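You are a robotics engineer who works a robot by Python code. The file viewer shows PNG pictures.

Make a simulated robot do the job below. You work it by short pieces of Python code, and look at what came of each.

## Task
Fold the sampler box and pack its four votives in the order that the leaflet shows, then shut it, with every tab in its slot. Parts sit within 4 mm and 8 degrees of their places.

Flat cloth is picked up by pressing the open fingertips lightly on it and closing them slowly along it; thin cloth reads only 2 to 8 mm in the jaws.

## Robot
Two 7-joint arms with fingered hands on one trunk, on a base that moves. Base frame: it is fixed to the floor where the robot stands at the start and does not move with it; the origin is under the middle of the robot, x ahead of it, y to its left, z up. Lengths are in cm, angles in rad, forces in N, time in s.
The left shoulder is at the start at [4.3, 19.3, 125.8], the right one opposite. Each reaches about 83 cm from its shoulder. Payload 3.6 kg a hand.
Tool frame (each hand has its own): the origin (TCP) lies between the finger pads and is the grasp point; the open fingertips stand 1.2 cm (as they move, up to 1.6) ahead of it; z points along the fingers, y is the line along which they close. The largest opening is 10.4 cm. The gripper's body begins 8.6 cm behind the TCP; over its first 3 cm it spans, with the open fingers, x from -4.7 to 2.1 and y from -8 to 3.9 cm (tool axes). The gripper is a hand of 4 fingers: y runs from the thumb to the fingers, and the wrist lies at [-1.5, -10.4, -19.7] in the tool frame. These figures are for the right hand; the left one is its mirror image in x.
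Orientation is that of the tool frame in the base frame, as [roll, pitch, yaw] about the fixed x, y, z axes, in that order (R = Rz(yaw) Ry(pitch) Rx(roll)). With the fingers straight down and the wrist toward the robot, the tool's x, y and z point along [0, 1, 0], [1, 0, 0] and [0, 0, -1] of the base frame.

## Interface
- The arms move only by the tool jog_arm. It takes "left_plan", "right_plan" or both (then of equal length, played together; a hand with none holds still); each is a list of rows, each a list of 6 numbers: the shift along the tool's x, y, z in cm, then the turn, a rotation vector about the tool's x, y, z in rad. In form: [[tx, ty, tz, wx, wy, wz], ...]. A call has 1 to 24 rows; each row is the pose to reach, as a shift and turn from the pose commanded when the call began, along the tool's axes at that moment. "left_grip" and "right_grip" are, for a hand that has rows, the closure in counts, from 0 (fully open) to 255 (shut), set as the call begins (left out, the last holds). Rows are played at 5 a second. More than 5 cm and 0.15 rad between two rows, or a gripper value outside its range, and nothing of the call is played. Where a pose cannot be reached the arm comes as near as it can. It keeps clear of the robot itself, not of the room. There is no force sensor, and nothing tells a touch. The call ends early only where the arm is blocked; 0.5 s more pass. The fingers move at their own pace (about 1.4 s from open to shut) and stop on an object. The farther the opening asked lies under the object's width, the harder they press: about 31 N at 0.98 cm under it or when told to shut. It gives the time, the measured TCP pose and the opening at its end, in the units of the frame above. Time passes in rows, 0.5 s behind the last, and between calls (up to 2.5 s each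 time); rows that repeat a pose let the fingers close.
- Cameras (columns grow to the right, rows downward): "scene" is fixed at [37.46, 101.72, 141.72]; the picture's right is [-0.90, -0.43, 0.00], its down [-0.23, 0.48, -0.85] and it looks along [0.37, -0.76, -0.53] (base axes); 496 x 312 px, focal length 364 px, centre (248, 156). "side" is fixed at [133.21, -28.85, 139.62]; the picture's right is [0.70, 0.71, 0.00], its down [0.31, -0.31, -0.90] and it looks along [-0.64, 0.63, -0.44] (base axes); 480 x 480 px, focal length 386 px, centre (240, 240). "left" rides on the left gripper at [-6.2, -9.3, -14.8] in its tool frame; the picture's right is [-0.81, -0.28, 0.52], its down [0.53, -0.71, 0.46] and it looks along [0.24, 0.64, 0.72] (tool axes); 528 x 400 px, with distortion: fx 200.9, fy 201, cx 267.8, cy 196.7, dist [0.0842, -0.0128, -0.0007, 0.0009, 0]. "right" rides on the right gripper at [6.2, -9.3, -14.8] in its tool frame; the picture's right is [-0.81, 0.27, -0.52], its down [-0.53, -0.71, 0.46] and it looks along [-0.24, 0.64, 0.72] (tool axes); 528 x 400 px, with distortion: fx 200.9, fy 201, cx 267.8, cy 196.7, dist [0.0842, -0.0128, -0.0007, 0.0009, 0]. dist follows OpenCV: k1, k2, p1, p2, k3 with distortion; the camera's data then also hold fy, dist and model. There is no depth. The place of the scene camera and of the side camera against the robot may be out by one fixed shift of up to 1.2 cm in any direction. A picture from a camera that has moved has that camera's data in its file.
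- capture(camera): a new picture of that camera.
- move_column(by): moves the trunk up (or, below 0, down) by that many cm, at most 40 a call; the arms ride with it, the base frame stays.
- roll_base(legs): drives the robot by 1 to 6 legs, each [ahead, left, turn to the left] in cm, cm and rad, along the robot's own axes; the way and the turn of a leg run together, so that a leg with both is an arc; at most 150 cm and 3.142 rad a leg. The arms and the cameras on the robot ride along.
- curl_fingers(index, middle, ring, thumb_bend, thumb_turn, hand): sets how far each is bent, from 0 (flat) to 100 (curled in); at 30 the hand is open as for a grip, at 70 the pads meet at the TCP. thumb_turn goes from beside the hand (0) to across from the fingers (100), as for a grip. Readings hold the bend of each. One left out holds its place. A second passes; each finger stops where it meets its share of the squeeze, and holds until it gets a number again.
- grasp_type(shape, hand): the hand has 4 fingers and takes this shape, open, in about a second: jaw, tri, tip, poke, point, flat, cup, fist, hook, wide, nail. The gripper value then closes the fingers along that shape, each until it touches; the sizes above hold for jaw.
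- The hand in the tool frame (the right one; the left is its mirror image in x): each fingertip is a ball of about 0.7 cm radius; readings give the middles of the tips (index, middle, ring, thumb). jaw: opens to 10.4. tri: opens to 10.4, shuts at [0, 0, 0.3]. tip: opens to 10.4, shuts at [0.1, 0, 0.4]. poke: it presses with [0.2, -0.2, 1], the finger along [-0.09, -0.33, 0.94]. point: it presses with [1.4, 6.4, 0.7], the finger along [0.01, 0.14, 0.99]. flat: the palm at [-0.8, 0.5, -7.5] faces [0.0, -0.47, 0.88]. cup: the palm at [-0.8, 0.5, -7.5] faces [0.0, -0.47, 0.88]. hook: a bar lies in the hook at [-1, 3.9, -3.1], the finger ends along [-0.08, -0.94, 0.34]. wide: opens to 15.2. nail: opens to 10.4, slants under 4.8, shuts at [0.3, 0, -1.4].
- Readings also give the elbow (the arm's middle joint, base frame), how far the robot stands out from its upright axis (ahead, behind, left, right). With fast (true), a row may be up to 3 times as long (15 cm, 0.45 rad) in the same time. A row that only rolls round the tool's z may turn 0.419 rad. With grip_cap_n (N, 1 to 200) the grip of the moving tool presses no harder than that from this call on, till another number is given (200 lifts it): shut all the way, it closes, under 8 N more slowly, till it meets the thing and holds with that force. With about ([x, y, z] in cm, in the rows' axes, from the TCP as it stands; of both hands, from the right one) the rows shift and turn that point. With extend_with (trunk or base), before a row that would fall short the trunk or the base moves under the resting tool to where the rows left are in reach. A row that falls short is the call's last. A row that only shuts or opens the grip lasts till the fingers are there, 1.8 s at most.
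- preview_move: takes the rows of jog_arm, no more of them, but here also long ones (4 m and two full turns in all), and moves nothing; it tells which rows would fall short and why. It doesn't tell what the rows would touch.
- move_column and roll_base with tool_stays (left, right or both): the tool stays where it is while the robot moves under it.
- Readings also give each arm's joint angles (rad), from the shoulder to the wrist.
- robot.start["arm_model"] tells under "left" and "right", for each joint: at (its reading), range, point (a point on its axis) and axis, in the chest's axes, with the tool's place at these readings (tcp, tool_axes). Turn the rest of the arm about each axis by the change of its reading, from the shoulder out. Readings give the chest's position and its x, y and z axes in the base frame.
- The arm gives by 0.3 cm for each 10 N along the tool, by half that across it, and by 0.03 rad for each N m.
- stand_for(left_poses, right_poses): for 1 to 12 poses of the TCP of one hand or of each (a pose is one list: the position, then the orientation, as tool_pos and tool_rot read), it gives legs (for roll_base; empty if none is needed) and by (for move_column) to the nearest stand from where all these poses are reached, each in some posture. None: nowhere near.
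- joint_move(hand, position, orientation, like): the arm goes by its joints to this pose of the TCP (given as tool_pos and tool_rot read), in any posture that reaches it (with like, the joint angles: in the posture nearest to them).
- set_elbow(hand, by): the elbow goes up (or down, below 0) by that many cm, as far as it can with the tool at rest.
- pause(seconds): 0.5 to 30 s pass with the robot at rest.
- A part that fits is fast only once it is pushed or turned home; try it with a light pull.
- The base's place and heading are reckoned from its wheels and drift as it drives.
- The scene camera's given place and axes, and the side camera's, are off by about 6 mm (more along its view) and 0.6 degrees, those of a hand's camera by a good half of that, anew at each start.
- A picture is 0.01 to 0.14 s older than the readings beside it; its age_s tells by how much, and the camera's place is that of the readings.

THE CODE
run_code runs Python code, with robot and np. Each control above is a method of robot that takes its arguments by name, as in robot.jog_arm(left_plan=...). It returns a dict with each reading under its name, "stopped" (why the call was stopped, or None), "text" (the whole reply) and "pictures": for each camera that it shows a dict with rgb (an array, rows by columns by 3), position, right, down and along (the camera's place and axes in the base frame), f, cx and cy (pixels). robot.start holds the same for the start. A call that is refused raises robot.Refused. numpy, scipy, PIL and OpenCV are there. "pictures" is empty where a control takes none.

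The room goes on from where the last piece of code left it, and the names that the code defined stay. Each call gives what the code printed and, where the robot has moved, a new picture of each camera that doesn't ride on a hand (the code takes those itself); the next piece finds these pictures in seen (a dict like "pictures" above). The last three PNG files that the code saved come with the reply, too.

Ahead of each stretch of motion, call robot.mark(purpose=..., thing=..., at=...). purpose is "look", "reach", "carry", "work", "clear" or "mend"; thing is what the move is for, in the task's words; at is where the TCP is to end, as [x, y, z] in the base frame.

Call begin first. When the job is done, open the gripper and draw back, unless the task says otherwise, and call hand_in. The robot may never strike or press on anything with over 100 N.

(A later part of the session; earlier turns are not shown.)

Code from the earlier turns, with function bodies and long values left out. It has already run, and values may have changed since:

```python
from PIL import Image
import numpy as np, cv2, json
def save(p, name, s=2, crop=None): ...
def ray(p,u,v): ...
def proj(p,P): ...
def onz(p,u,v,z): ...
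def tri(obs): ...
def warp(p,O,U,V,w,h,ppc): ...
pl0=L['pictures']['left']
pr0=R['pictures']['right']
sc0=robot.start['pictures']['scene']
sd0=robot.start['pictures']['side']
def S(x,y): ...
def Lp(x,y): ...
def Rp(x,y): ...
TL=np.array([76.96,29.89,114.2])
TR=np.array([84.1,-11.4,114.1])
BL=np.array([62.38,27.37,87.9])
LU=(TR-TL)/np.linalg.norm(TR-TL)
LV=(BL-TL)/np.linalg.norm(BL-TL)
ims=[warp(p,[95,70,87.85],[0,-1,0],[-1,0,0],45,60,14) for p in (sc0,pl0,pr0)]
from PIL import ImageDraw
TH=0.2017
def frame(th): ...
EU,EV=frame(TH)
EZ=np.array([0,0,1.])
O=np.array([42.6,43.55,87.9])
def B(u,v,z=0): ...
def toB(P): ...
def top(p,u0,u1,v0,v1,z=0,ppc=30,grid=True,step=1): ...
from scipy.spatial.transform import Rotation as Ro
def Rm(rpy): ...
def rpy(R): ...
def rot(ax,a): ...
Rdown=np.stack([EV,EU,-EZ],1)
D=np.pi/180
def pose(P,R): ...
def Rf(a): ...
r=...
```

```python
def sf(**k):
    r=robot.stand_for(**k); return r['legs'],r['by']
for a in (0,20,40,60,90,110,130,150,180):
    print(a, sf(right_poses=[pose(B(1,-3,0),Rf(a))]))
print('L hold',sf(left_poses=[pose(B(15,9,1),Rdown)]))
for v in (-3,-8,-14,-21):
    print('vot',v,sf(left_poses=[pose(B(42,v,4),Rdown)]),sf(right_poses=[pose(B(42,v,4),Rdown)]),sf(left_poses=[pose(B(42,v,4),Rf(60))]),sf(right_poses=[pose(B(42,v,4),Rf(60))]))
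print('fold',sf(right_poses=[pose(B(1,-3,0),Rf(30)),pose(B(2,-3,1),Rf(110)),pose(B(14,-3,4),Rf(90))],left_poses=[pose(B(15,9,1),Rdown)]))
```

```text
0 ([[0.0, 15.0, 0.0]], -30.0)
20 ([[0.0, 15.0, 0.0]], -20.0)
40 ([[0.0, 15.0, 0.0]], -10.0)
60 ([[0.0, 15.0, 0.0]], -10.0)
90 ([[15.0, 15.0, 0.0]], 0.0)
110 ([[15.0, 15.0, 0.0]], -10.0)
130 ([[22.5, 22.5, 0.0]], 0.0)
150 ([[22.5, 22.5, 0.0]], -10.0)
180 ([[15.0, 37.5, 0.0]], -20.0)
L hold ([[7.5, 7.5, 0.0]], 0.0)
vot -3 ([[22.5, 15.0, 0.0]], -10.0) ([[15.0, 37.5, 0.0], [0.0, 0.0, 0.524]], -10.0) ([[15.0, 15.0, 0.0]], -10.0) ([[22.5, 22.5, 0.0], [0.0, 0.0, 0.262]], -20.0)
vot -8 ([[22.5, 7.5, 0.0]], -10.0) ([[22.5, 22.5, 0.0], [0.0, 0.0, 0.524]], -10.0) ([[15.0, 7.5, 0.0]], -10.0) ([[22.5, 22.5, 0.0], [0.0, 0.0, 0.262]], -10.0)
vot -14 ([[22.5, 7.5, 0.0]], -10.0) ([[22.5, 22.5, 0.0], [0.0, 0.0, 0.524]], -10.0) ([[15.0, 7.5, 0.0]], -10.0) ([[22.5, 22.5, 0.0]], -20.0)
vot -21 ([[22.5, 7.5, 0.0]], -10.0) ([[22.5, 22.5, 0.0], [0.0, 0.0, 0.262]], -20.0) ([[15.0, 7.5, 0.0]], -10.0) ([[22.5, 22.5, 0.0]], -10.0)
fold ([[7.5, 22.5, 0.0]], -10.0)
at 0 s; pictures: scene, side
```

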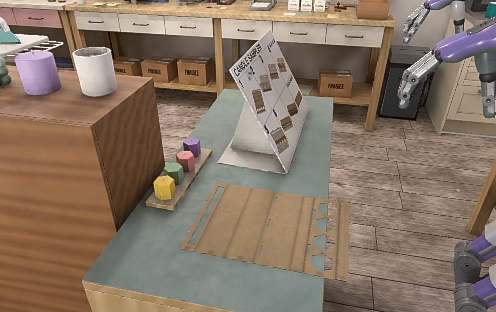

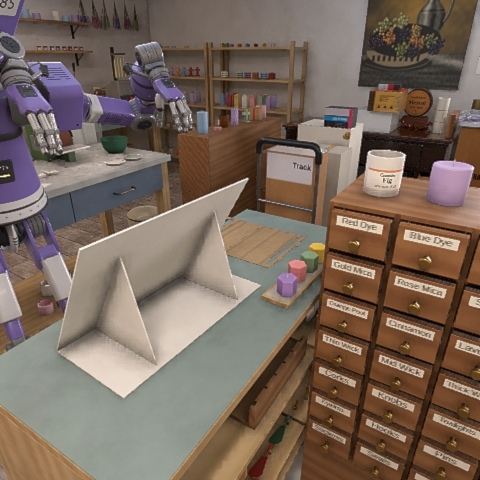

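```python
from scipy.optimize import least_squares
AM=robot.start['arm_model']
def fk(h,q):
    m=AM[h]; R=np.eye(3); t=np.zeros(3); pts=[]
    for i in range(7):
        p=np.array(m['point'][i]); pts.append(R@p+t)
        Ri=rot(m['axis'][i],q[i]-m['at'][i]); t=R@(p-Ri@p)+t; R=R@Ri
    return R@np.array(m['tcp'])+t, R@np.array(m['tool_axes']).T, pts
def chest(x,y,hd,dz=0):
    Rz=rot([0,0,1],hd); return np.array([x,y,0])+Rz@np.array([2.25,0.06,126.44+dz]), Rz@np.array(robot.start['chest axes']).T
def ik(h,P,R,ch,q0,w=0.02):
    cp,cR=ch; Pc=cR.T@(P-cp); Rc=cR.T@R; lo,hi=np.array(AM[h]['range']).T
    def f(q):
        p,r,_=fk(h,q); return np.r_[p-Pc,20*Ro.from_matrix(Rc.T@r).as_rotvec(),w*(q-q0)]
    s=least_squares(f,np.clip(q0,lo+.06,hi-.06),bounds=(lo+.05,hi-.05),max_nfev=60)
    p,r,pts=fk(h,s.x); return s.x,np.linalg.norm(s.fun[:6]),[cp+cR@a for a in pts]
def Ry_(yaw,a): return rot(EZ,yaw*D)@Rf(a)
tipF={'left':np.array([-1.0,10.6,-1.9]),'right':np.array([1.0,10.6,-1.9])}
RH=Ry_(90,103); PH=B(11.45,-10,0.7)-RH@tipF['right']
seq=[(B(0.7,-5,-1.2),Ry_(0,118),tipF['left']),(B(9.7,-5,9.5),Ry_(0,100),tipF['left']),(B(17.6,-5,3.4),Ry_(0,90),np.array([-.6,5.9,.3])),(B(13.5,-2,1.2),Ry_(0,90),np.zeros(3))]
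qn={'left':np.array([0.3,0.5,0.5,1.8,1.0,-0.8,0.]),'right':np.array([0.8,0.5,-0.5,1.5,-1.0,0.8,0.])}
for (u,v,hd,dz) in [(-44,-20,0.2,0),(-42,-20,0.45,0),(-42,-20,0.45,-8),(-40,-24,0.45,-5),(-44,-16,0.45,-5),(-40,-24,0.2,-5)]:
    p=B(u,v); ch=chest(p[0],p[1],hd,dz); print('stand',p[:2],hd,dz)
    q,e,pts=ik('right',PH,RH,ch,qn['right']); print('  R',q,round(e,2),toB(pts[3]),round(np.linalg.norm(pts[5]-pts[1]),1))
    q=qn['left']
    for P,R_,t in seq:
        q,e,pts=ik('left',P-R_@t,R_,ch,q); print('  L',q,round(e,2),toB(pts[3]),round(np.linalg.norm(pts[5]-pts[1]),1))
    print('  preview', )
print(sf(right_poses=[pose(PH,RH)],left_poses=[pose(P-R_@t,R_) for P,R_,t in seq]))
ims=[warp(p,[110,130,0],[0,-1,0],[-1,0,0],190,190,3) for p in (sc0,pl0,sd0)]
Image.fromarray(np.hstack(ims)).save('a.png')
```

```text
stand [ 3.5  15.14] 0.2 0
  R [ 1.51  0.15 -1.29  0.82 -1.64  1.23  2.13] 0.0 [-10.6  -41.28  26.95] 57.3
  L [ 0.61  0.55 -0.47  2.17  0.6  -1.96  0.72] 0.0 [-29.63  14.56  12.5 ] 33.2
  L [ 0.79  0.54 -0.45  2.19  0.51 -1.89  0.69] 0.0 [-25.15  14.32  14.64] 32.8
  L [ 0.88  0.44 -0.55  1.72  0.33 -1.41  0.57] 0.0 [-22.42  11.32  14.78] 43.6
  L [ 0.88  0.46 -0.53  1.59  0.36 -1.29  0.51] 0.0 [-22.48  11.75  14.96] 46.1
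  preview
stand [ 5.46 15.54] 0.45 0
  R [ 1.56  0.65 -1.53  1.33 -1.51  1.03  2.41] 0.0 [ -4.77 -47.55  29.48] 50.8
  L [ 0.78  0.39 -0.72  2.06  0.57 -1.96  0.66] 0.0 [-30.58  13.29  12.39] 35.9
  L [ 0.94  0.35 -0.69  2.07  0.48 -1.86  0.64] 0.0 [-26.33  13.26  14.88] 35.6
  L [ 1.02  0.24 -0.76  1.58  0.33 -1.37  0.53] 0.0 [-23.34  10.2   15.62] 46.4
  L [ 1.03  0.25 -0.75  1.45  0.36 -1.25  0.47] 0.0 [-23.22  10.52  15.87] 48.8
  preview
stand [ 5.46 15.54] 0.45 -8
  R [ 1.66  0.7  -1.43  1.44 -1.5   1.19  2.5 ] 0.0 [ -4.52 -48.74  24.28] 49.0
  L [ 1.16  0.54 -0.93  2.15  0.97 -1.96  0.98] 0.0 [-25.    18.85  12.51] 33.8
  L [ 1.33  0.5  -0.89  2.1   0.85 -1.87  0.92] 0.0 [-21.65  18.43  16.17] 34.9
  L [ 1.32  0.38 -1.    1.67  0.6  -1.44  0.75] 0.0 [-19.79  15.14  15.11] 44.6
  L [ 1.3   0.39 -1.    1.57  0.61 -1.33  0.68] 0.0 [-20.27  15.46  14.72] 46.7
  preview
stand [ 8.22 12.02] 0.45 -5
  R [ 1.48  0.6  -1.25  1.45 -1.7   1.25  2.59] 0.0 [ -2.85 -50.08  22.76] 48.7
  L [ 0.93  0.62 -0.75  2.2   0.86 -1.96  0.81] 0.0 [-28.36  15.78  12.23] 32.4
  L [ 1.1   0.56 -0.71  2.18  0.76 -1.88  0.76] 0.0 [-24.27  15.44  14.93] 32.9
  L [ 1.13  0.43 -0.82  1.75  0.52 -1.44  0.61] 0.0 [-21.71  12.02  14.05] 43.1
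  L [ 1.12  0.44 -0.82  1.62  0.54 -1.32  0.54] 0.0 [-21.98  12.22  13.95] 45.6
  preview
stand [ 2.7  19.06] 0.45 -5
  R [ 1.56  0.73 -1.35  1.34 -1.51  1.2   2.34] 0.0 [ -7.43 -45.85  25.35] 50.7
  L [ 1.09  0.39 -0.95  2.03  0.81 -1.96  0.94] 0.0 [-25.76  18.42  12.74] 36.8
  L [ 1.26  0.35 -0.92  2.    0.69 -1.86  0.89] 0.0 [-22.29  18.23  16.51] 37.4
  L [ 1.29  0.24 -1.02  1.53  0.5  -1.39  0.75] 0.0 [-20.41  15.08  16.71] 47.4
  L [ 1.28  0.25 -1.02  1.41  0.51 -1.28  0.69] 0.0 [-20.72  15.39  16.47] 49.5
  preview
stand [ 8.22 12.02] 0.2 -5
  R [ 1.56  0.22 -1.33  1.15 -1.66  1.26  2.42] 0.0 [ -6.28 -47.2   23.45] 53.5
  L [ 0.61  0.82 -0.41  2.38  0.88 -1.96  0.89] 0.0 [-26.91  17.27  12.41] 27.7
  L [ 0.83  0.79 -0.39  2.37  0.8  -1.92  0.83] 0.0 [-22.25  16.6   14.35] 28.1
  L [ 0.88  0.67 -0.54  1.96  0.51 -1.51  0.66] 0.0 [-20.1   13.46  12.77] 38.3
  L [ 0.86  0.69 -0.53  1.85  0.52 -1.39  0.59] 0.0 [-20.67  13.9   12.73] 40.9
  preview
([[7.5, 15.0, 0.0], [0.0, 0.0, 0.262]], -10.0)
at 0 s; pictures: scene, side, a.png
```

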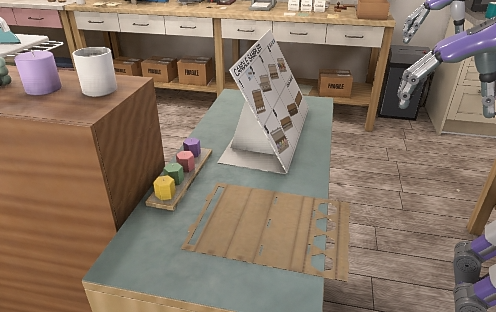

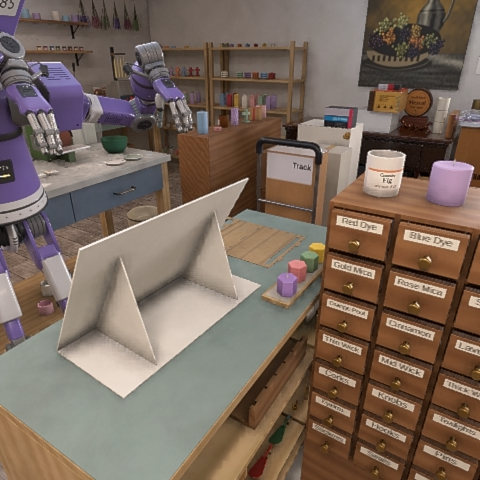

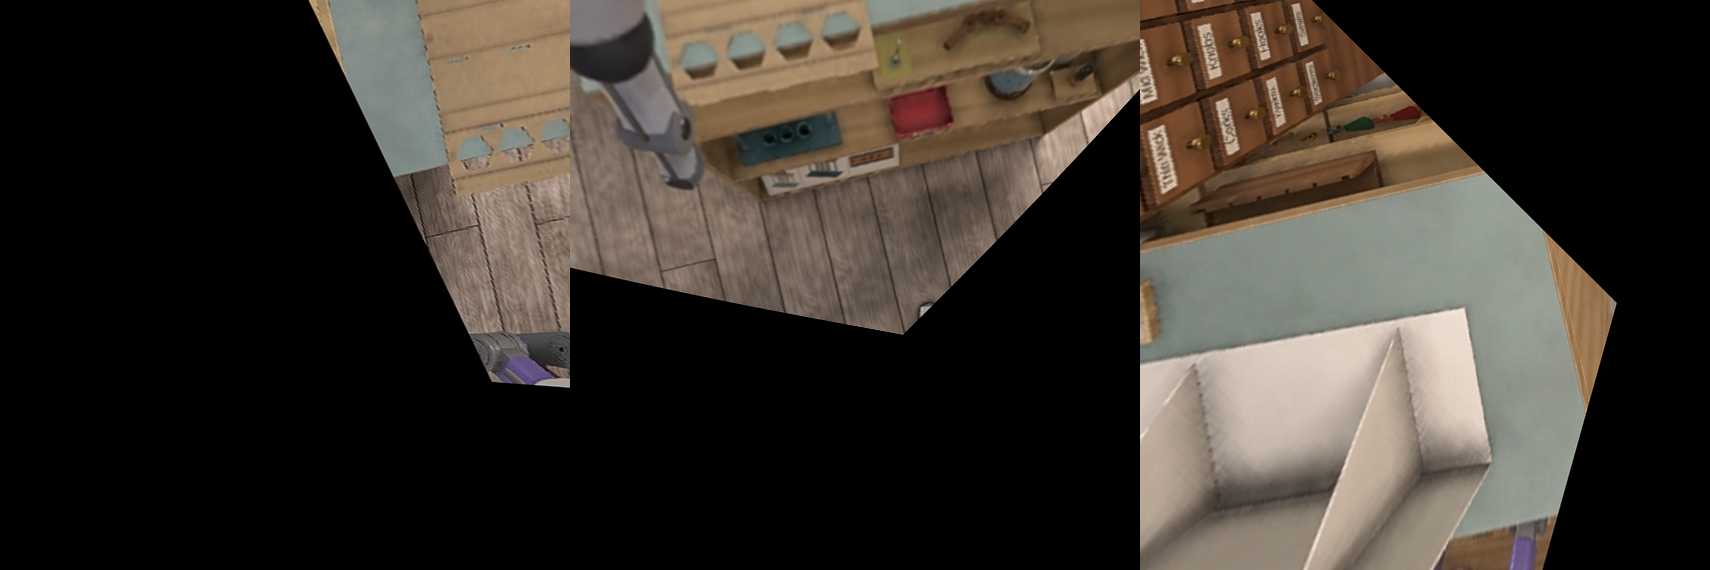

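```python
RH=Ry_(90,78); PH=B(11.45,-10,0.7)-RH@tipF['right']
seq=[(B(0.7,-5,-1.2),Ry_(0,68),tipF['left']),(B(9.7,-5,9.5),Ry_(0,80),tipF['left']),(B(17.6,-5,3.4),Ry_(0,90),np.array([-.6,5.9,.3])),(B(13.5,-2,1.2),Ry_(0,90),np.zeros(3))]
for (u,v,hd,dz) in [(-44,-20,0.2,0),(-44,-20,0.35,-10),(-42,-22,0.45,-10),(-42,-22,0.45,-16),(-40,-26,0.45,-10),(-40,-26,0.2,-10),(-44,-22,0.2,-16)]:
    p=B(u,v); ch=chest(p[0],p[1],hd,dz); print('stand',p[:2],hd,dz)
    q,e,pts=ik('right',PH,RH,ch,qn['right']); print('  R',q,round(e,2),toB(pts[3]),toB(pts[5]),round(np.linalg.norm(pts[5]-pts[1]),1))
    q=qn['left']
    for P,R_,t in seq:
        q,e,pts=ik('left',P-R_@t,R_,ch,q); print('  L',q,round(e,2),toB(pts[3]),round(np.linalg.norm(pts[5]-pts[1]),1))
print(sf(right_poses=[pose(PH,RH)],left_poses=[pose(P-R_@t,R_) for P,R_,t in seq]))
```

```text
stand [ 3.5  15.14] 0.2 0
  R [ 1.38  0.18 -1.25  0.57 -1.12  1.09  1.58] 0.0 [-12.18 -42.02  23.53] [ 13.95 -34.29  13.76] 59.2
  L [-0.25 -0.21  0.07  2.15  0.15 -0.56 -0.34] 0.0 [-53.88  -7.1   10.65] 33.7
  L [ 0.3  -0.29  0.09  2.31 -0.13 -1.44 -0.26] 0.0 [-37.57  -9.39   7.89] 29.6
  L [ 0.74 -0.22  0.14  1.72 -0.19 -1.46 -0.17] 0.0 [-24.65  -7.23  11.28] 43.6
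  L [ 0.77 -0.17  0.19  1.59 -0.13 -1.37 -0.19] 0.0 [-23.81  -5.48  11.4 ] 46.1
stand [ 3.5  15.14] 0.35 -10
  R [ 1.57  0.63 -1.47  1.18 -0.98  0.93  1.93] 0.0 [ -9.36 -50.44  19.6 ] [ 13.95 -34.29  13.76] 53.1
  L [-0.12 -0.08 -0.16  2.41 -0.05 -0.96 -0.11] 0.0 [-52.96  -4.78  -1.38] 26.9
  L [ 0.61 -0.22 -0.14  2.33 -0.16 -1.82 -0.13] 0.0 [-30.36  -5.85  -0.33] 29.1
  L [ 0.97 -0.23 -0.06  1.69 -0.15 -1.7  -0.07] 0.0 [-21.35  -4.6    5.43] 44.3
  L [ 0.97 -0.19 -0.02  1.58 -0.1  -1.6  -0.1 ] 0.0 [-21.19  -3.12   5.34] 46.3
stand [ 5.86 13.58] 0.45 -10
  R [ 1.33  0.76 -1.13  1.41 -1.28  0.96  2.15] 0.0 [ -7.77 -53.31  15.9 ] [ 13.95 -34.29  13.76] 49.6
  L [-0.11 -0.   -0.18  2.42  0.03 -0.97 -0.13] 0.0 [-52.83  -5.46  -1.58] 26.8
  L [ 0.61 -0.18 -0.19  2.34 -0.07 -1.83 -0.11] 0.0 [-30.07  -5.33  -0.59] 29.0
  L [ 0.96 -0.22 -0.15  1.69 -0.08 -1.71 -0.06] 0.0 [-21.21  -4.41   5.23] 44.2
  L [ 0.97 -0.19 -0.11  1.58 -0.04 -1.6  -0.09] 0.0 [-21.12  -3.03   5.22] 46.4
stand [ 5.86 13.58] 0.45 -16
  R [ 1.52  0.82 -1.26  1.48 -1.19  0.96  2.24] 0.0 [ -6.78 -54.5   14.26] [ 13.95 -34.29  13.76] 48.2
  L [ 0.02 -0.11 -0.16  2.46  0.05 -1.17 -0.21] 3.04 [-47.87  -7.55  -8.55] 25.6
  L [ 0.75 -0.35 -0.13  2.36 -0.21 -1.96 -0.27] 1.02 [-25.8   -9.41  -3.47] 28.2
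  L [ 1.08 -0.35 -0.03  1.7  -0.2  -1.83 -0.17] 0.0 [-18.48  -7.28   2.71] 44.0
  L [ 1.08 -0.31  0.01  1.61 -0.16 -1.73 -0.2 ] 0.0 [-18.5   -5.8    2.35] 45.8
stand [ 8.62 10.06] 0.45 -10
  R [ 1.56  0.75 -1.52  1.48 -1.13  0.73  2.21] 0.0 [ -3.75 -56.34  19.99] [ 13.95 -34.29  13.76] 48.3
  L [-0.16  0.1  -0.05  2.45  0.21 -0.94 -0.14] 0.0 [-52.94  -6.18  -0.95] 25.8
  L [ 0.61  0.04 -0.14  2.4   0.15 -1.86  0.01] 0.0 [-29.49  -2.66  -1.13] 27.3
  L [ 0.94 -0.04 -0.19  1.78  0.11 -1.75  0.01] 0.0 [-20.43  -2.98   4.26] 42.4
  L [ 0.95 -0.01 -0.15  1.67  0.14 -1.64 -0.03] 0.0 [-20.59  -1.9    4.29] 44.7
stand [ 8.62 10.06] 0.2 -10
  R [ 1.43  0.33 -1.22  1.19 -1.36  1.01  2.15] 0.0 [ -8.29 -52.78  15.14] [ 13.95 -34.29  13.76] 52.9
  L [-0.27 -0.34  0.41  2.46  0.6  -0.9  -0.7 ] 1.97 [-50.16 -16.09   1.68] 25.6
  L [ 0.65  1.01 -0.31  2.46  0.67 -1.54  0.86] 2.33 [-27.51  19.19  12.31] 25.6
  L [ 0.98  0.74 -0.51  1.99  0.64 -1.59  0.65] 0.0 [-19.01  13.28  10.57] 37.6
  L [ 0.95  0.76 -0.51  1.89  0.64 -1.47  0.59] 0.0 [-19.81  13.74  10.34] 40.0
stand [ 3.9  13.18] 0.2 -16
  R [ 1.59  0.35 -1.26  1.05 -1.18  1.12  2.05] 0.0 [-10.74 -49.41  13.8 ] [ 13.95 -34.29  13.76] 54.9
  L [-0.04 -0.35  0.24  2.46  0.28 -1.04 -0.51] 5.1 [-47.75 -12.77  -6.69] 25.6
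  L [ 0.77 -0.35  0.14  2.46 -0.31 -1.96 -0.4 ] 1.56 [-24.42 -13.06  -3.33] 25.6
  L [ 1.09 -0.27  0.23  1.84 -0.31 -1.88 -0.3 ] 0.0 [-16.81 -10.5    2.12] 41.1
  L [ 1.08 -0.23  0.29  1.75 -0.26 -1.79 -0.32] 0.0 [-16.78  -8.97   1.62] 43.0
([[7.5, 7.5, 0.0], [0.0, 0.0, 0.524]], -10.0)
at 0 s; pictures: scene, side
```

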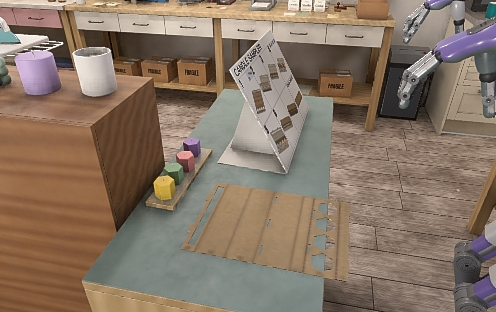

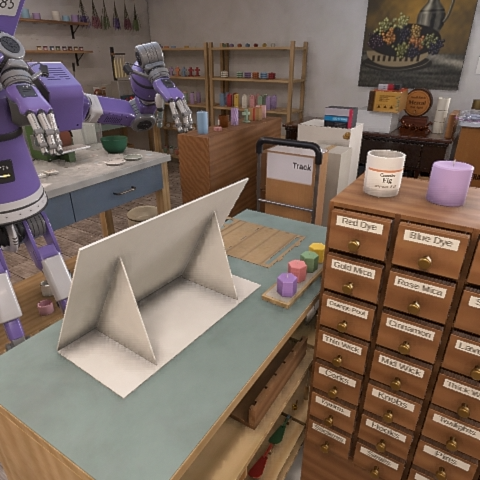

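```python
ST={}; CMD={}
def upd(r,sync=()):
    for k,v in r.items():
        if k not in('pictures','text'): ST[k]=v
    for h in sync: CMD[h]=meas(h)
    if r.get('stopped'): print('STOPPED',r['stopped'])
    return r
def meas(h): return np.array(ST[h+'_tool_pos'],float),Rm(ST[h+'_tool_rot'])
def tips(h):
    P,R=meas(h); return P+np.array(ST[h+'_fingertips'])@R.T
def cap(c): return robot.capture(camera=c)['pictures'][c]
robot.mark(purpose='reach',thing='sampler box',at=[36.3,29.5,119.3])
r=upd(robot.roll_base(legs=[[7,10,0.5]]),('left','right')); print(r['text'])
pl1=cap('left'); pr1=cap('right')
save(pl1,'a.png',2); save(pr1,'b.png',2)
Image.fromarray(np.hstack([top(p,-2,35,-14,14,ppc=28) for p in (pl1,pr1)])).save('c.png')
```

```text
time: 2.2
left_tool_pos: [12.62, 63.21, 118.75]
left_tool_rot: [-3.141, 0.001, 2.067]
left_opening: 10.35
left_shape: jaw
left_bend: [30.0, 30.0, 30.0, 30.0, 97.0]
left_fingertips: [[-0.58, 5.82, 0.27], [1.18, 5.89, 0.39], [2.8, 6.0, -0.01], [0.06, -5.9, 0.2]]
left_joint angles: [-0.164, 1.239, 1.227, 2.218, 1.504, -1.714, 0.335]
left_elbow: [-17.84, 55.81, 118.51]
right_tool_pos: [33.7, 31.2, 119.39]
right_tool_rot: [3.141, 0.0, 2.066]
right_opening: 10.36
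right_shape: jaw
right_bend: [30.0, 30.0, 30.0, 30.0, 97.0]
right_fingertips: [[0.64, 5.78, 0.27], [-1.04, 5.88, 0.36], [-2.8, 5.96, 0.0], [0.05, -5.93, 0.15]]
right_joint angles: [2.189, 0.291, -1.33, 2.204, -1.77, 1.873, -1.3]
right_elbow: [46.0, 4.57, 135.72]
trunk travel left (down, up): [-48.3, 5.3]
robot x, y, heading: [4.3, 11.82, 0.493]
stands out: [43.0, 26.0, 56.1, 32.3]
chest position: [6.27, 12.69, 126.45]
chest axes: [[0.8345, 0.4514, -0.3159], [-0.4759, 0.8795, -0.0004], [0.2777, 0.1507, 0.9488]]
at 2 s; pictures: scene, side, a.png, b.png, c.png
```

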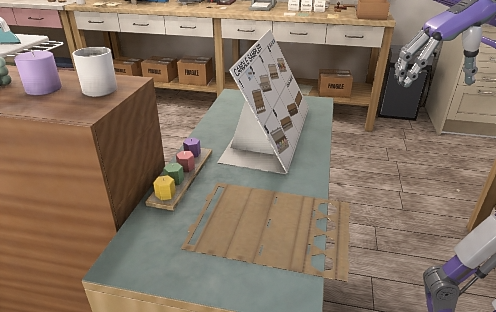

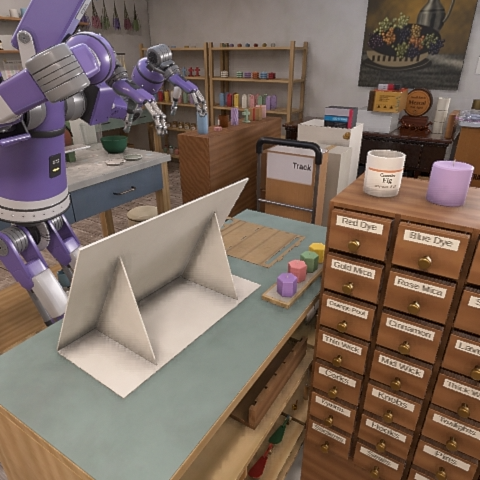

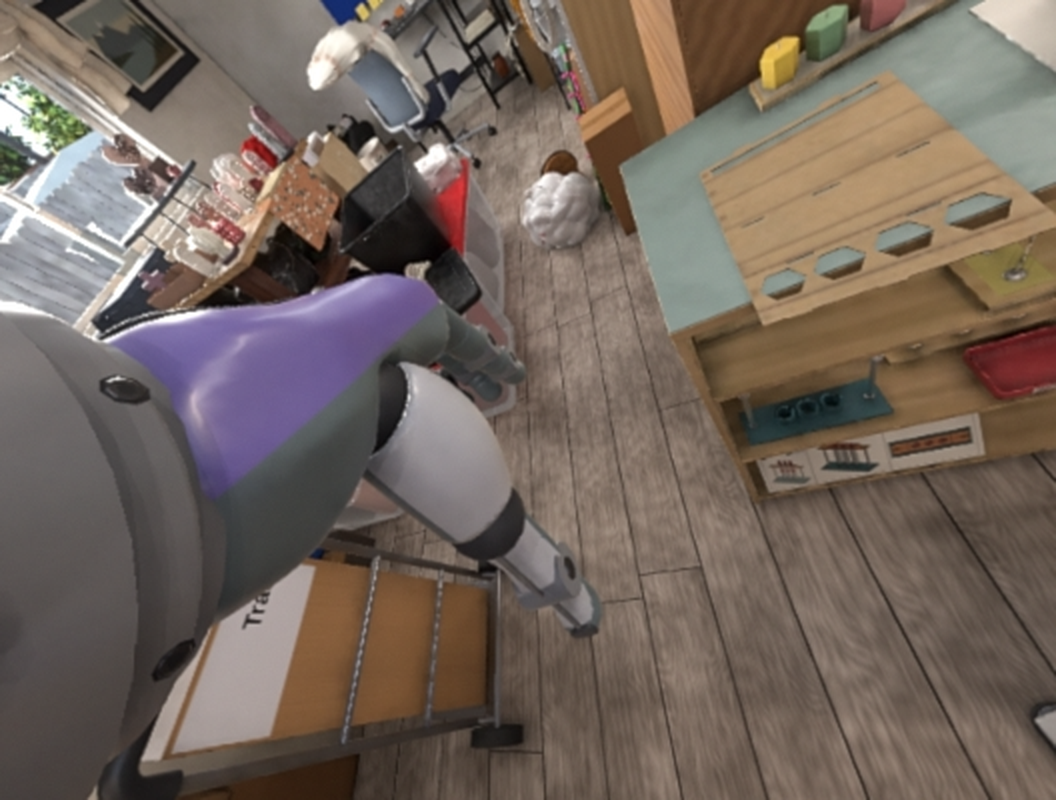

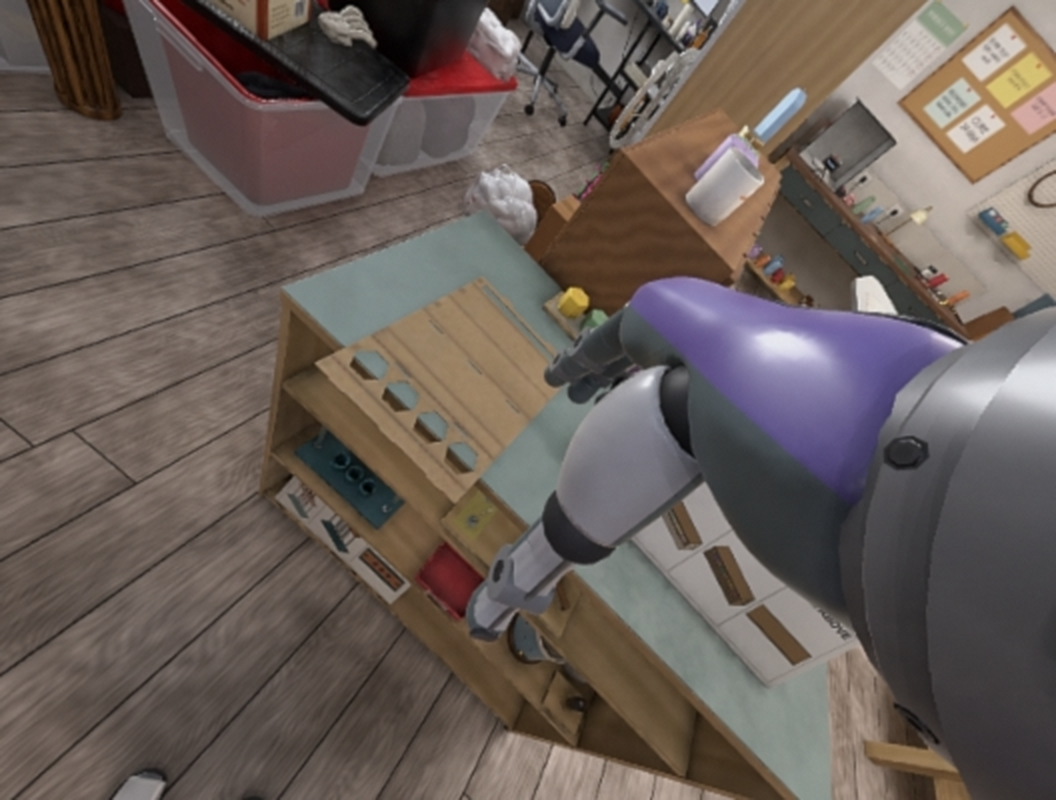

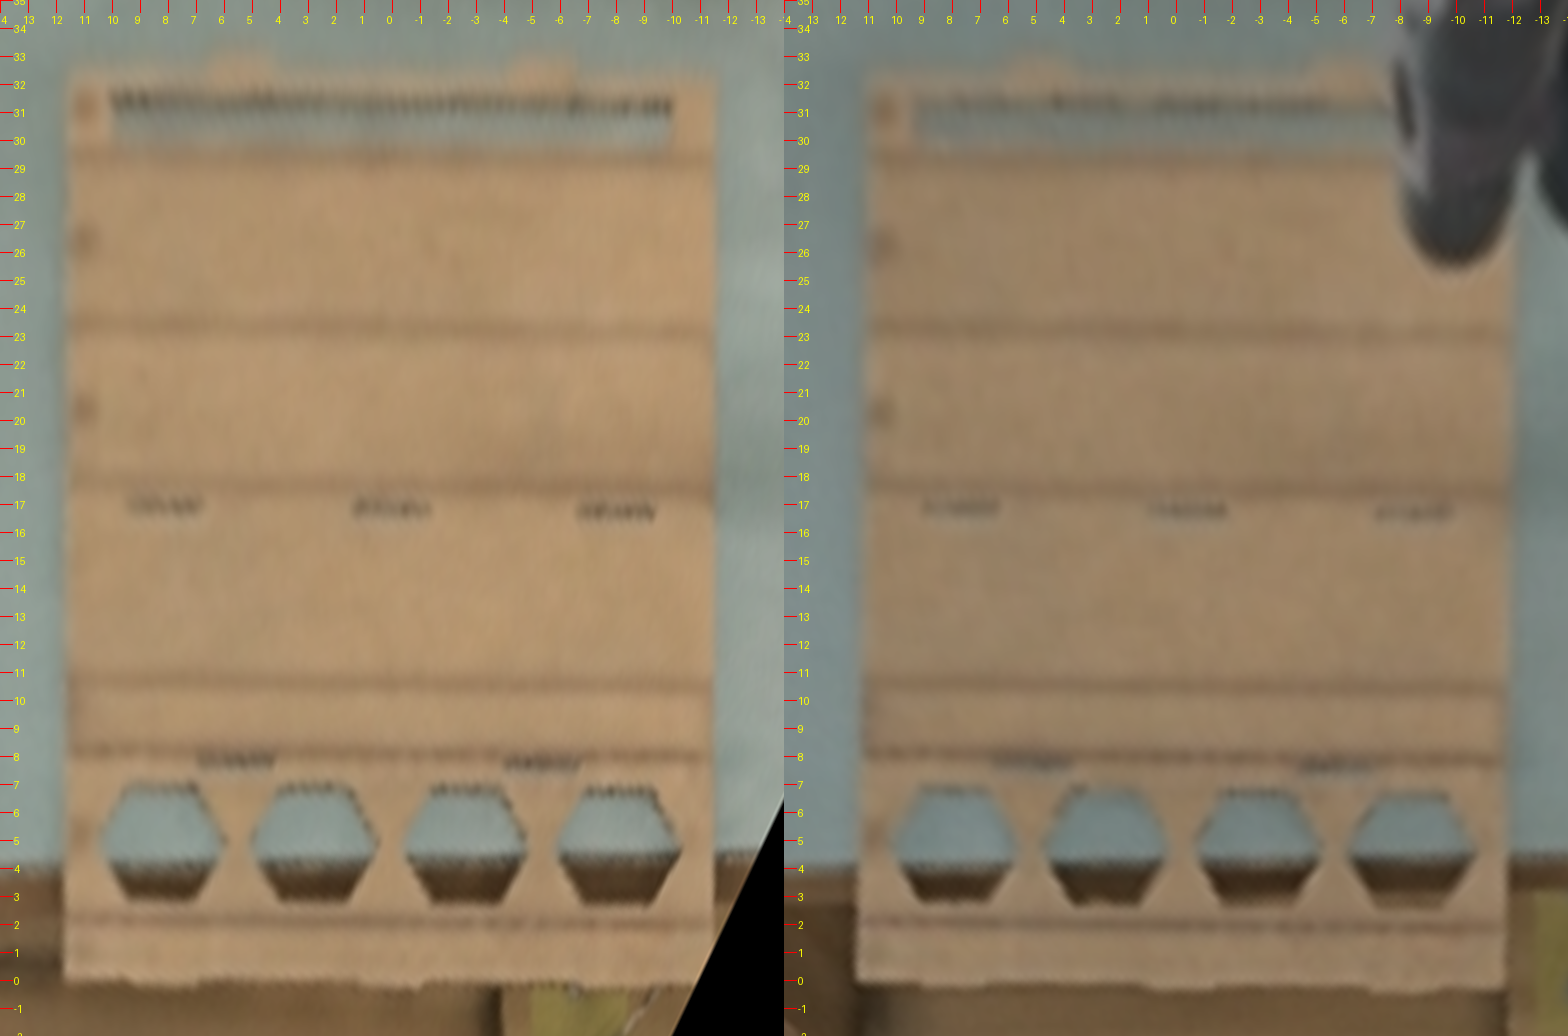

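```python
robot.mark(purpose='reach',thing='sampler box',at=[float(x) for x in PH])
r=upd(robot.grasp_type(shape='flat',hand='right'))
r=upd(robot.grasp_type(shape='flat',hand='left'))
for h in('left','right'): print(h,ST[h+'_bend'],ST[h+'_fingertips'],ST[h+'_opening'],ST[h+'_tool_pos'])
pl2=cap('left'); pr2=cap('right'); sc=cap('scene'); sd=cap('side')
save(pr2,'a.png',2); save(sc,'b.png',6,(376,0,496,110)); save(sd,'c.png',6,(90,40,230,150))
```

```text
left [3.0, 2.0, 2.0, 33.0, 17.0] [[-1.09, 9.31, -2.06], [1.1, 10.31, -1.62], [3.19, 9.54, -2.08], [-4.68, 5.1, -4.45]] 9.62 [12.61, 63.18, 118.78]
right [1.0, 0.0, 0.0, 71.0, 0.0] [[1.19, 9.54, -2.44], [-1.06, 10.55, -1.98], [-3.24, 9.79, -2.42], [4.06, 5.67, -4.71]] 9.61 [33.71, 31.17, 119.41]
at 4 s; pictures: scene, side, a.png, b.png, c.png
```

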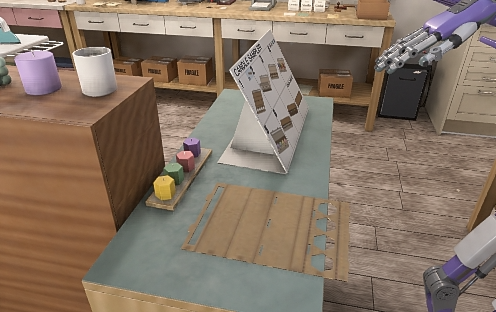

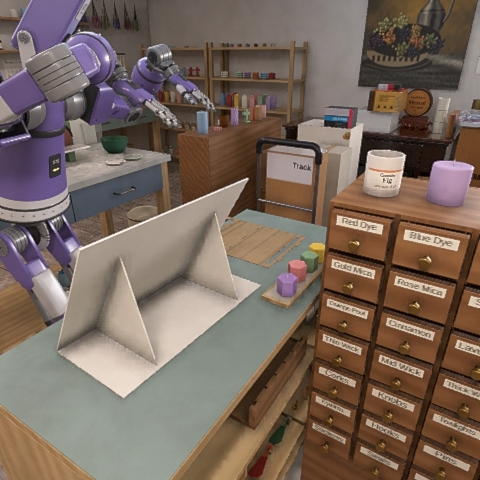

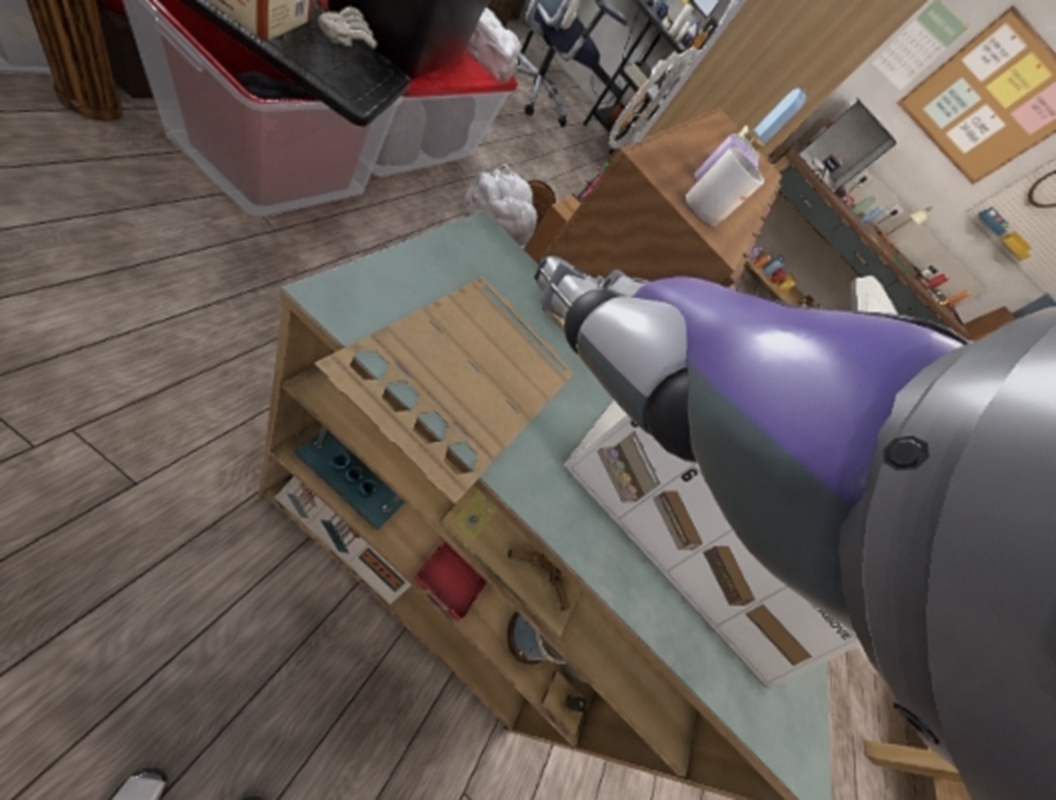

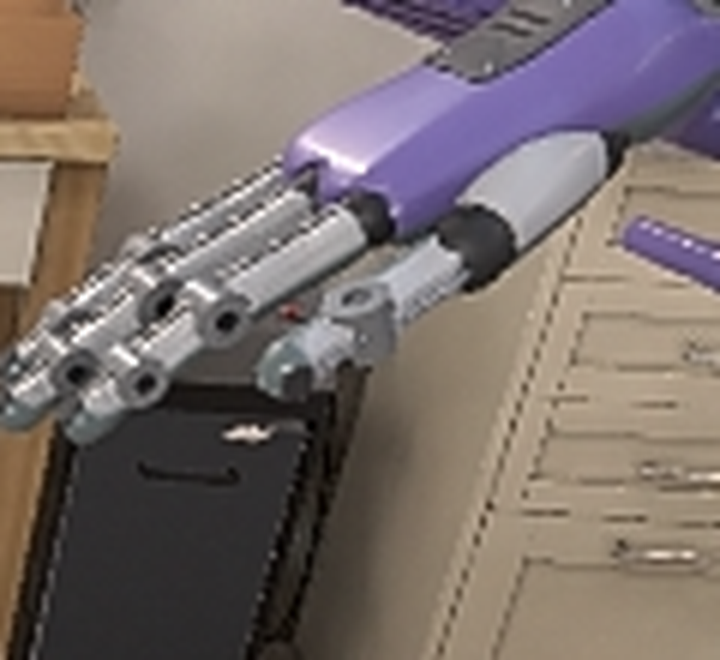

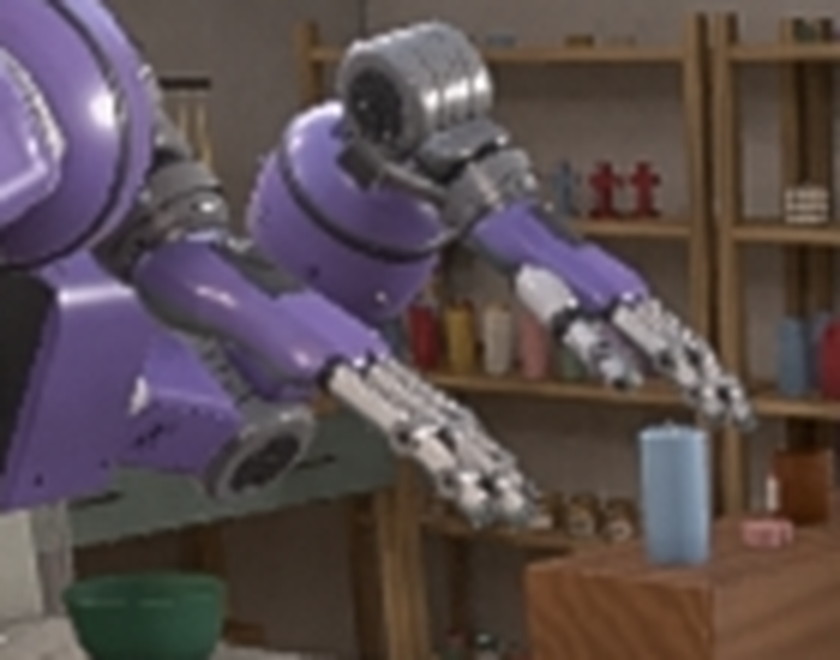

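```python
from scipy.spatial.transform import Slerp
def rows_of(h,poses):
    P0,R0=CMD[h]
    return [[float(x) for x in np.r_[R0.T@(P-P0),Ro.from_matrix(R0.T@R).as_rotvec()]] for P,R in poses]
def ang(Ra,Rb): return np.linalg.norm(Ro.from_matrix(Ra.T@Rb).as_rotvec())
def path(h,ways,n=None,ds=3.5,da=0.13,ease=True,smooth=True):
    """poses along waypoints (from the commanded pose), corners rounded"""
    W=[CMD[h]]+list(ways)
    c=np.r_[0,np.cumsum([max(np.linalg.norm(b[0]-a[0])/ds,ang(a[1],b[1])/da,1e-3) for a,b in zip(W,W[1:])])]
    if n is None: n=max(2,int(np.ceil(c[-1]))+(1 if ease else 0))
    s=np.arange(1,n+1)/n
    if ease and n>3:
        w=np.ones(n); w[0]=w[-1]=0.5; s=np.cumsum(w)/w.sum()
    t=np.clip(s*c[-1],0,c[-1]); sl=Slerp(c,Ro.from_matrix([w_[1] for w_ in W])); Ps=np.array([w_[0] for w_ in W])
    f=lambda x: np.array([np.interp(x,c,Ps[:,k]) for k in range(3)])
    out=[]
    for x in t:
        d=min(0.7,x,c[-1]-x) if smooth else 0
        out.append(((f(x-d)+2*f(x)+f(x+d))/4,sl(x).as_matrix()))
    return out
def prev(**pl):
    r=robot.preview_move(**{h+'_plan':rows_of(h,p) for h,p in pl.items()}); print(r['text']); return r
def jog(left=None,right=None,quiet=False,**kw):
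    pl={h:list(p) for h,p in(('left',left),('right',right)) if p is not None}
    n=max(len(p) for p in pl.values())
    for h in pl: pl[h]+= [pl[h][-1]]*(n-len(pl[h]))
    k=int(np.ceil(n/24)); m=int(np.ceil(n/k))
    for i in range(0,n,m):
        r=upd(robot.jog_arm(**{h+'_plan':rows_of(h,p[i:i+m]) for h,p in pl.items()},**kw))
        for h,p in pl.items(): CMD[h]=p[i:i+m][-1]
        if r.get('stopped'):
            print(r['text']); break
    if not quiet:
        for h in pl: rep(h)
    return r
def rep(h):
    P,R=meas(h); print(h,'t',ST['time'],'tcpB',toB(P),'err',toB(P)-toB(CMD[h][0]),'rot err',np.round(Ro.from_matrix(R@CMD[h][1].T).as_rotvec()@np.stack([EU,EV,EZ],1)/D,1),'open',ST[h+'_opening'],'bend',ST[h+'_bend'])
    print('   tipsB',[np.round(toB(t),2).tolist() for t in tips(h)],'q',ST[h+'_joint angles'])
def at(P): return [round(float(x),1) for x in P]
RIDX=np.array([1.19,9.54,-2.44]); LMID=np.array([1.06,10.55,-1.98])
RH=Ry_(90,80)
def hold(u,v,z): return (B(u,v,z)-RH@RIDX,RH)
def push(u,v,z,a,t=None,yaw=0):
    R=Ry_(yaw,a); return (B(u,v,z)-R@(LMID if t is None else t),R)
pr_=path('right',[hold(9,-12,12),hold(11.45,-10.0,3.0)],n=20)
pl_=path('left',[push(-6,0,8,78),push(-3,-3.5,-1.6,70)],n=20)
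prev(left=pl_,right=pr_)
```

```text
left hand would fall short: row 5, 6, 7, 8, 9, 10, 11, 12, 13, 14, 15, 16, 17, 18, 19, 20 (row 5: joint 4 at its end (1 is at the shoulder); short by 0.7 cm and 0.0 rad; another posture of the arm reaches the last pose; with extend_with the robot looks for a place from which the rows are in reach)
right hand would fall short: row 12, 13, 14, 15, 16, 17, 18, 19, 20 (row 12: joint 7 at its end (1 is at the shoulder); short by 1.0 cm and 0.035 rad; another posture of the arm reaches the last pose; with extend_with the robot looks for a place from which the rows are in reach)
left fingertips at the last pose, as now bent (base frame): [[39.5, 37.1, 86.0], [40.2, 39.5, 86.0], [38.9, 41.4, 86.1], [35.8, 32.7, 86.9]]
right fingertips at the last pose, as now bent (base frame): [[55.8, 36.2, 90.8], [57.8, 37.7, 90.6], [60.2, 37.3, 90.8], [53.9, 31.3, 92.4]]
at 4 s; pictures: scene, side
```

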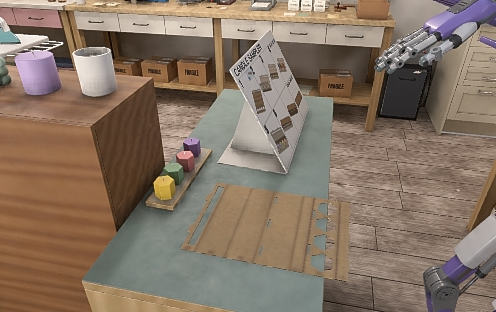

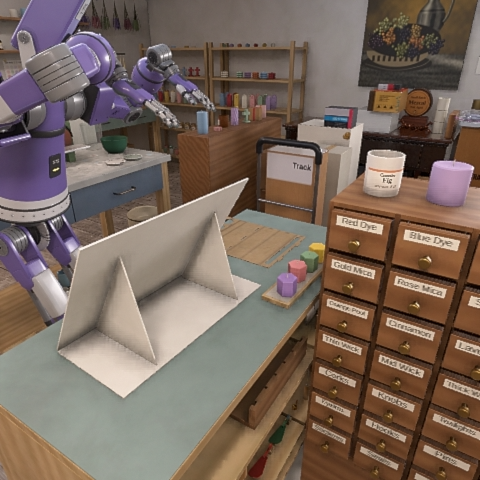

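```python
def chnow(): return np.array(ST['chest position']),np.array(ST['chest axes']).T
rng=np.random.default_rng(0)
def sols(h,P,R,n=25,ch=None):
    ch=ch or chnow(); q0=np.array(ST[h+'_joint angles']); lo,hi=np.array(AM[h]['range']).T; out=[]
    for i in range(n):
        qs=q0 if i==0 else rng.uniform(lo,hi)
        q,e,pts=ik(h,P,R,ch,qs)
        if e<0.2: out.append((np.abs(q-q0).sum(),q,np.min(np.minimum(q-lo,hi-q)),toB(pts[3])))
    out.sort(key=lambda a:a[0])
    for o in out[:10]: print(round(o[0],1),o[1],round(o[2],2),'elbow',o[3])
for h in('left','right'):
    p,r_,pts=fk(h,ST[h+'_joint angles']); cp,cR=chnow(); print(cp+cR@p,ST[h+'_tool_pos'],cp+cR@pts[3],ST[h+'_elbow'],'shoulder',toB(cp+cR@pts[1]))
print('R'); sols('right',*hold(11.45,-10,1))
print('L'); sols('left',*push(-3,-3.5,-1.6,70))
print('L2'); sols('left',*push(-3,-3.5,-1.6,80))
```

```text
[ 12.54  63.26 118.86] [12.61, 63.18, 118.78] [-18.03  55.95 118.66] [-17.84, 55.81, 118.51] shoulder [-45.55  -4.02  37.92]
[ 33.64  31.36 119.35] [33.71, 31.17, 119.41] [ 45.73   5.01 135.47] [46.0, 4.57, 135.72] shoulder [-34.37 -40.88  37.92]
R
7.0 [ 1.86  0.45 -2.52  1.08 -2.79 -0.61 -2.01] 0.05 elbow [ -3.35 -43.97  34.67]
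7.0 [ 1.86  0.45 -2.5   1.08 -2.81 -0.61 -1.99] 0.05 elbow [ -3.38 -44.12  34.56]
7.0 [ 1.86  0.45 -2.5   1.08 -2.81 -0.61 -1.99] 0.05 elbow [ -3.38 -44.12  34.56]
7.0 [ 1.86  0.45 -2.5   1.08 -2.81 -0.61 -1.99] 0.05 elbow [ -3.38 -44.12  34.56]
7.0 [ 1.86  0.45 -2.5   1.08 -2.81 -0.61 -1.99] 0.05 elbow [ -3.38 -44.12  34.56]
7.0 [ 1.86  0.45 -2.5   1.08 -2.81 -0.61 -1.99] 0.05 elbow [ -3.38 -44.12  34.56]
7.2 [ 0.99  0.38 -0.47  1.08 -1.82  1.23  1.94] 0.77 elbow [-12.02 -44.96  16.33]
7.2 [ 1.3   0.62 -1.28  1.08 -1.16  0.85  1.9 ] 1.02 elbow [ -7.84 -49.27  23.5 ]
7.3 [ 0.97  0.34 -0.39  1.08 -1.89  1.28  1.93] 0.73 elbow [-12.46 -44.06  15.73]
8.3 [ 1.75  0.55 -2.22  1.08 -0.1   0.59  1.4 ] 0.35 elbow [ -4.08 -46.58  32.25]
L
5.4 [-0.09  0.33 -0.38  2.12 -0.14 -0.65  0.32] 0.39 elbow [-57.23   2.1    9.49]
5.5 [-0.12  0.25 -0.31  2.12 -0.05 -0.64  0.16] 0.39 elbow [-57.6   -0.54   9.2 ]
5.7 [-0.17  0.02 -0.15  2.12  0.16 -0.65 -0.26] 0.39 elbow [-57.39  -7.38   9.1 ]
6.4 [ 0.15  0.67 -0.74  2.12 -0.41 -0.77  0.95] 0.39 elbow [-52.98  12.25  12.18]
7.0 [ 0.35  0.79 -1.01  2.12 -0.49 -0.86  1.21] 0.39 elbow [-49.36  16.26  14.33]
7.5 [ 0.52  0.85 -1.22  2.12 -0.52 -0.93  1.37] 0.39 elbow [-46.56  18.32  15.96]
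7.9 [ 0.68  0.88 -1.4   2.12 -0.54 -0.98  1.48] 0.39 elbow [-44.15  19.58  17.34]
8.6 [ 0.99  0.87 -1.77  2.12 -0.54 -1.09  1.69] 0.39 elbow [-39.3   20.99  20.1 ]
8.8 [ 1.04  0.87 -1.83  2.12 -0.54 -1.11  1.73] 0.39 elbow [-38.36  21.11  20.63]
9.2 [ 0.3   0.77 -0.95  2.12  2.66  0.84 -1.98] 0.2 elbow [-50.15  15.54  13.87]
L2
5.0 [-0.01  0.31 -0.37  2.23 -0.01 -0.99  0.23] 0.29 elbow [-55.02   2.04   8.67]
5.1 [-0.03  0.28 -0.35  2.23 -0.01 -0.99  0.19] 0.29 elbow [-55.15   1.15   8.54]
5.2 [-0.06  0.18 -0.28  2.23  0.02 -0.99  0.05] 0.29 elbow [-55.4   -1.97   8.24]
5.3 [ 0.12  0.55 -0.58  2.23 -0.08 -1.    0.56] 0.29 elbow [-52.88   9.28  10.5 ]
5.4 [-0.1  -0.01 -0.16  2.23  0.07 -1.   -0.2 ] 0.29 elbow [-55.03  -7.85   8.3 ]
5.8 [-0.12 -0.35  0.04  2.23  0.15 -1.04 -0.63] 0.05 elbow [-51.99 -17.09  10.18]
6.8 [ 0.63  0.87 -1.21  2.23 -0.18 -1.07  1.18] 0.29 elbow [-44.56  19.26  16.96]
7.3 [ 0.81  0.9  -1.42  2.23 -0.19 -1.1   1.32] 0.29 elbow [-42.02  20.62  18.87]
8.1 [ 1.11  0.89 -1.77  2.23 -0.2  -1.14  1.54] 0.29 elbow [-37.6   21.87  22.15]
9.1 [ 1.42  0.81 -2.13  2.23 -0.21 -1.18  1.79] 0.29 elbow [-32.41  21.79  25.94]
at 4 s; pictures: none, as the robot has not moved
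```

```python
def jpath(h,q1,tip,n=10):
    q0=np.array(ST[h+'_joint angles']); cp,cR=chnow()
    for s in np.linspace(0,1,n):
        p,r_,pts=fk(h,q0+s*(q1-q0)); P=cp+cR@p; R=cR@r_
        print(round(s,2),'tip',toB(P+R@tip),'tcp',toB(P),'wrist',toB(cp+cR@pts[5]),'elbow',toB(cp+cR@pts[3]))
GR=hold(10.5,-10.5,7.0); qR,e,_=ik('right',*GR,chnow(),np.array([1.3,0.62,-1.28,1.08,-1.16,0.85,1.9])); print(qR,e); jpath('right',qR,RIDX)
GL=push(-4,-3.5,1.0,74); qL,e,_=ik('left',*GL,chnow(),np.array([-0.05,0.33,-0.38,2.12,-0.1,-0.8,0.3])); print(qL,e); jpath('left',qL,LMID)
```

```text
[ 1.38  0.74 -1.3   1.31 -1.21  0.86  2.09] 1.81819906687914e-05
0.0 tip [-2.44 -6.23 33.91] tcp [-11.22 -10.15  31.45] wrist [-20.8  -14.63  51.17] elbow [ -4.66 -38.39  47.57]
0.11 tip [-0.17 -7.81 30.06] tcp [-10.09  -7.6   29.88] wrist [-15.98 -14.05  50.47] elbow [ -3.83 -39.72  44.86]
0.22 tip [ 0.77 -9.71 25.54] tcp [-7.77 -5.62 28.49] wrist [-10.99 -14.04  48.97] elbow [ -3.32 -41.12  42.16]
0.33 tip [  0.25 -11.27  21.05] tcp [-4.41 -4.61 26.72] wrist [ -6.01 -14.68  46.64] elbow [ -3.12 -42.59  39.49]
0.44 tip [ -1.22 -11.93  17.27] tcp [-0.49 -4.83 24.15] wrist [ -1.25 -16.01  43.52] elbow [ -3.22 -44.13  36.9 ]
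0.56 tip [ -2.6  -11.45  14.61] tcp [ 3.33 -6.3  20.67] wrist [  3.09 -18.05  39.7 ] elbow [ -3.6  -45.72  34.43]
0.67 tip [ -2.67 -10.11  12.94] tcp [ 6.52 -8.81 16.44] wrist [  6.83 -20.81  35.32] elbow [ -4.26 -47.36  32.12]
0.78 tip [-0.51 -8.71 11.66] tcp [  8.84 -12.01  11.85] wrist [  9.83 -24.28  30.53] elbow [ -5.17 -49.04  30.  ]
0.89 tip [ 4.09 -8.44  9.92] tcp [ 10.43 -15.59   7.27] wrist [ 11.98 -28.42  25.54] elbow [ -6.29 -50.74  28.1 ]
1.0 tip [ 10.5 -10.5   7. ] tcp [ 11.69 -19.47   2.94] wrist [ 13.18 -33.18  20.55] elbow [ -7.6  -52.45  26.44]
[-0.08  0.36 -0.37  2.28 -0.08 -0.86  0.3 ] 4.186866213399143e-06
0.0 tip [-15.71  29.41  32.94] tcp [-25.5   25.33  30.96] wrist [-35.92  23.74  50.69] elbow [-56.92  24.3   30.76]
0.11 tip [-14.8   31.89  26.99] tcp [-24.29  27.1   25.16] wrist [-34.37  24.97  45.01] elbow [-57.54  23.09  27.76]
0.22 tip [-14.08  32.87  20.79] tcp [-23.38  27.68  19.08] wrist [-33.09  25.11  39.06] elbow [-58.03  21.56  24.8 ]
0.33 tip [-13.32  32.21  14.71] tcp [-22.58  26.93  13.05] wrist [-32.03  24.06  33.12] elbow [-58.37  19.7   21.94]
0.44 tip [-12.33  29.85   9.12] tcp [-21.69  24.76   7.42] wrist [-31.15  21.81  27.47] elbow [-58.57  17.52  19.24]
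0.56 tip [-11.01  25.83   4.4 ] tcp [-20.57  21.18   2.52] wrist [-30.41  18.42  22.41] elbow [-58.6   15.04  16.74]
0.67 tip [-9.36 20.24  0.91] tcp [-19.14  16.29  -1.34] wrist [-29.82  14.01  18.18] elbow [-58.48  12.31  14.5 ]
0.78 tip [-7.48 13.28 -1.01] tcp [-17.42  10.21  -3.86] wrist [-29.37   8.8   14.99] elbow [-58.21   9.36  12.56]
0.89 tip [-5.59  5.24 -1.06] tcp [-15.5    3.17  -4.76] wrist [-29.1    3.02  13.  ] elbow [-57.8    6.23  10.96]
1.0 tip [-4.  -3.5  1. ] tcp [-13.6   -4.56  -3.82] wrist [-29.06  -3.05  12.27] elbow [-57.26   2.98   9.71]
at 4 s; pictures: none, as the robot has not moved
```

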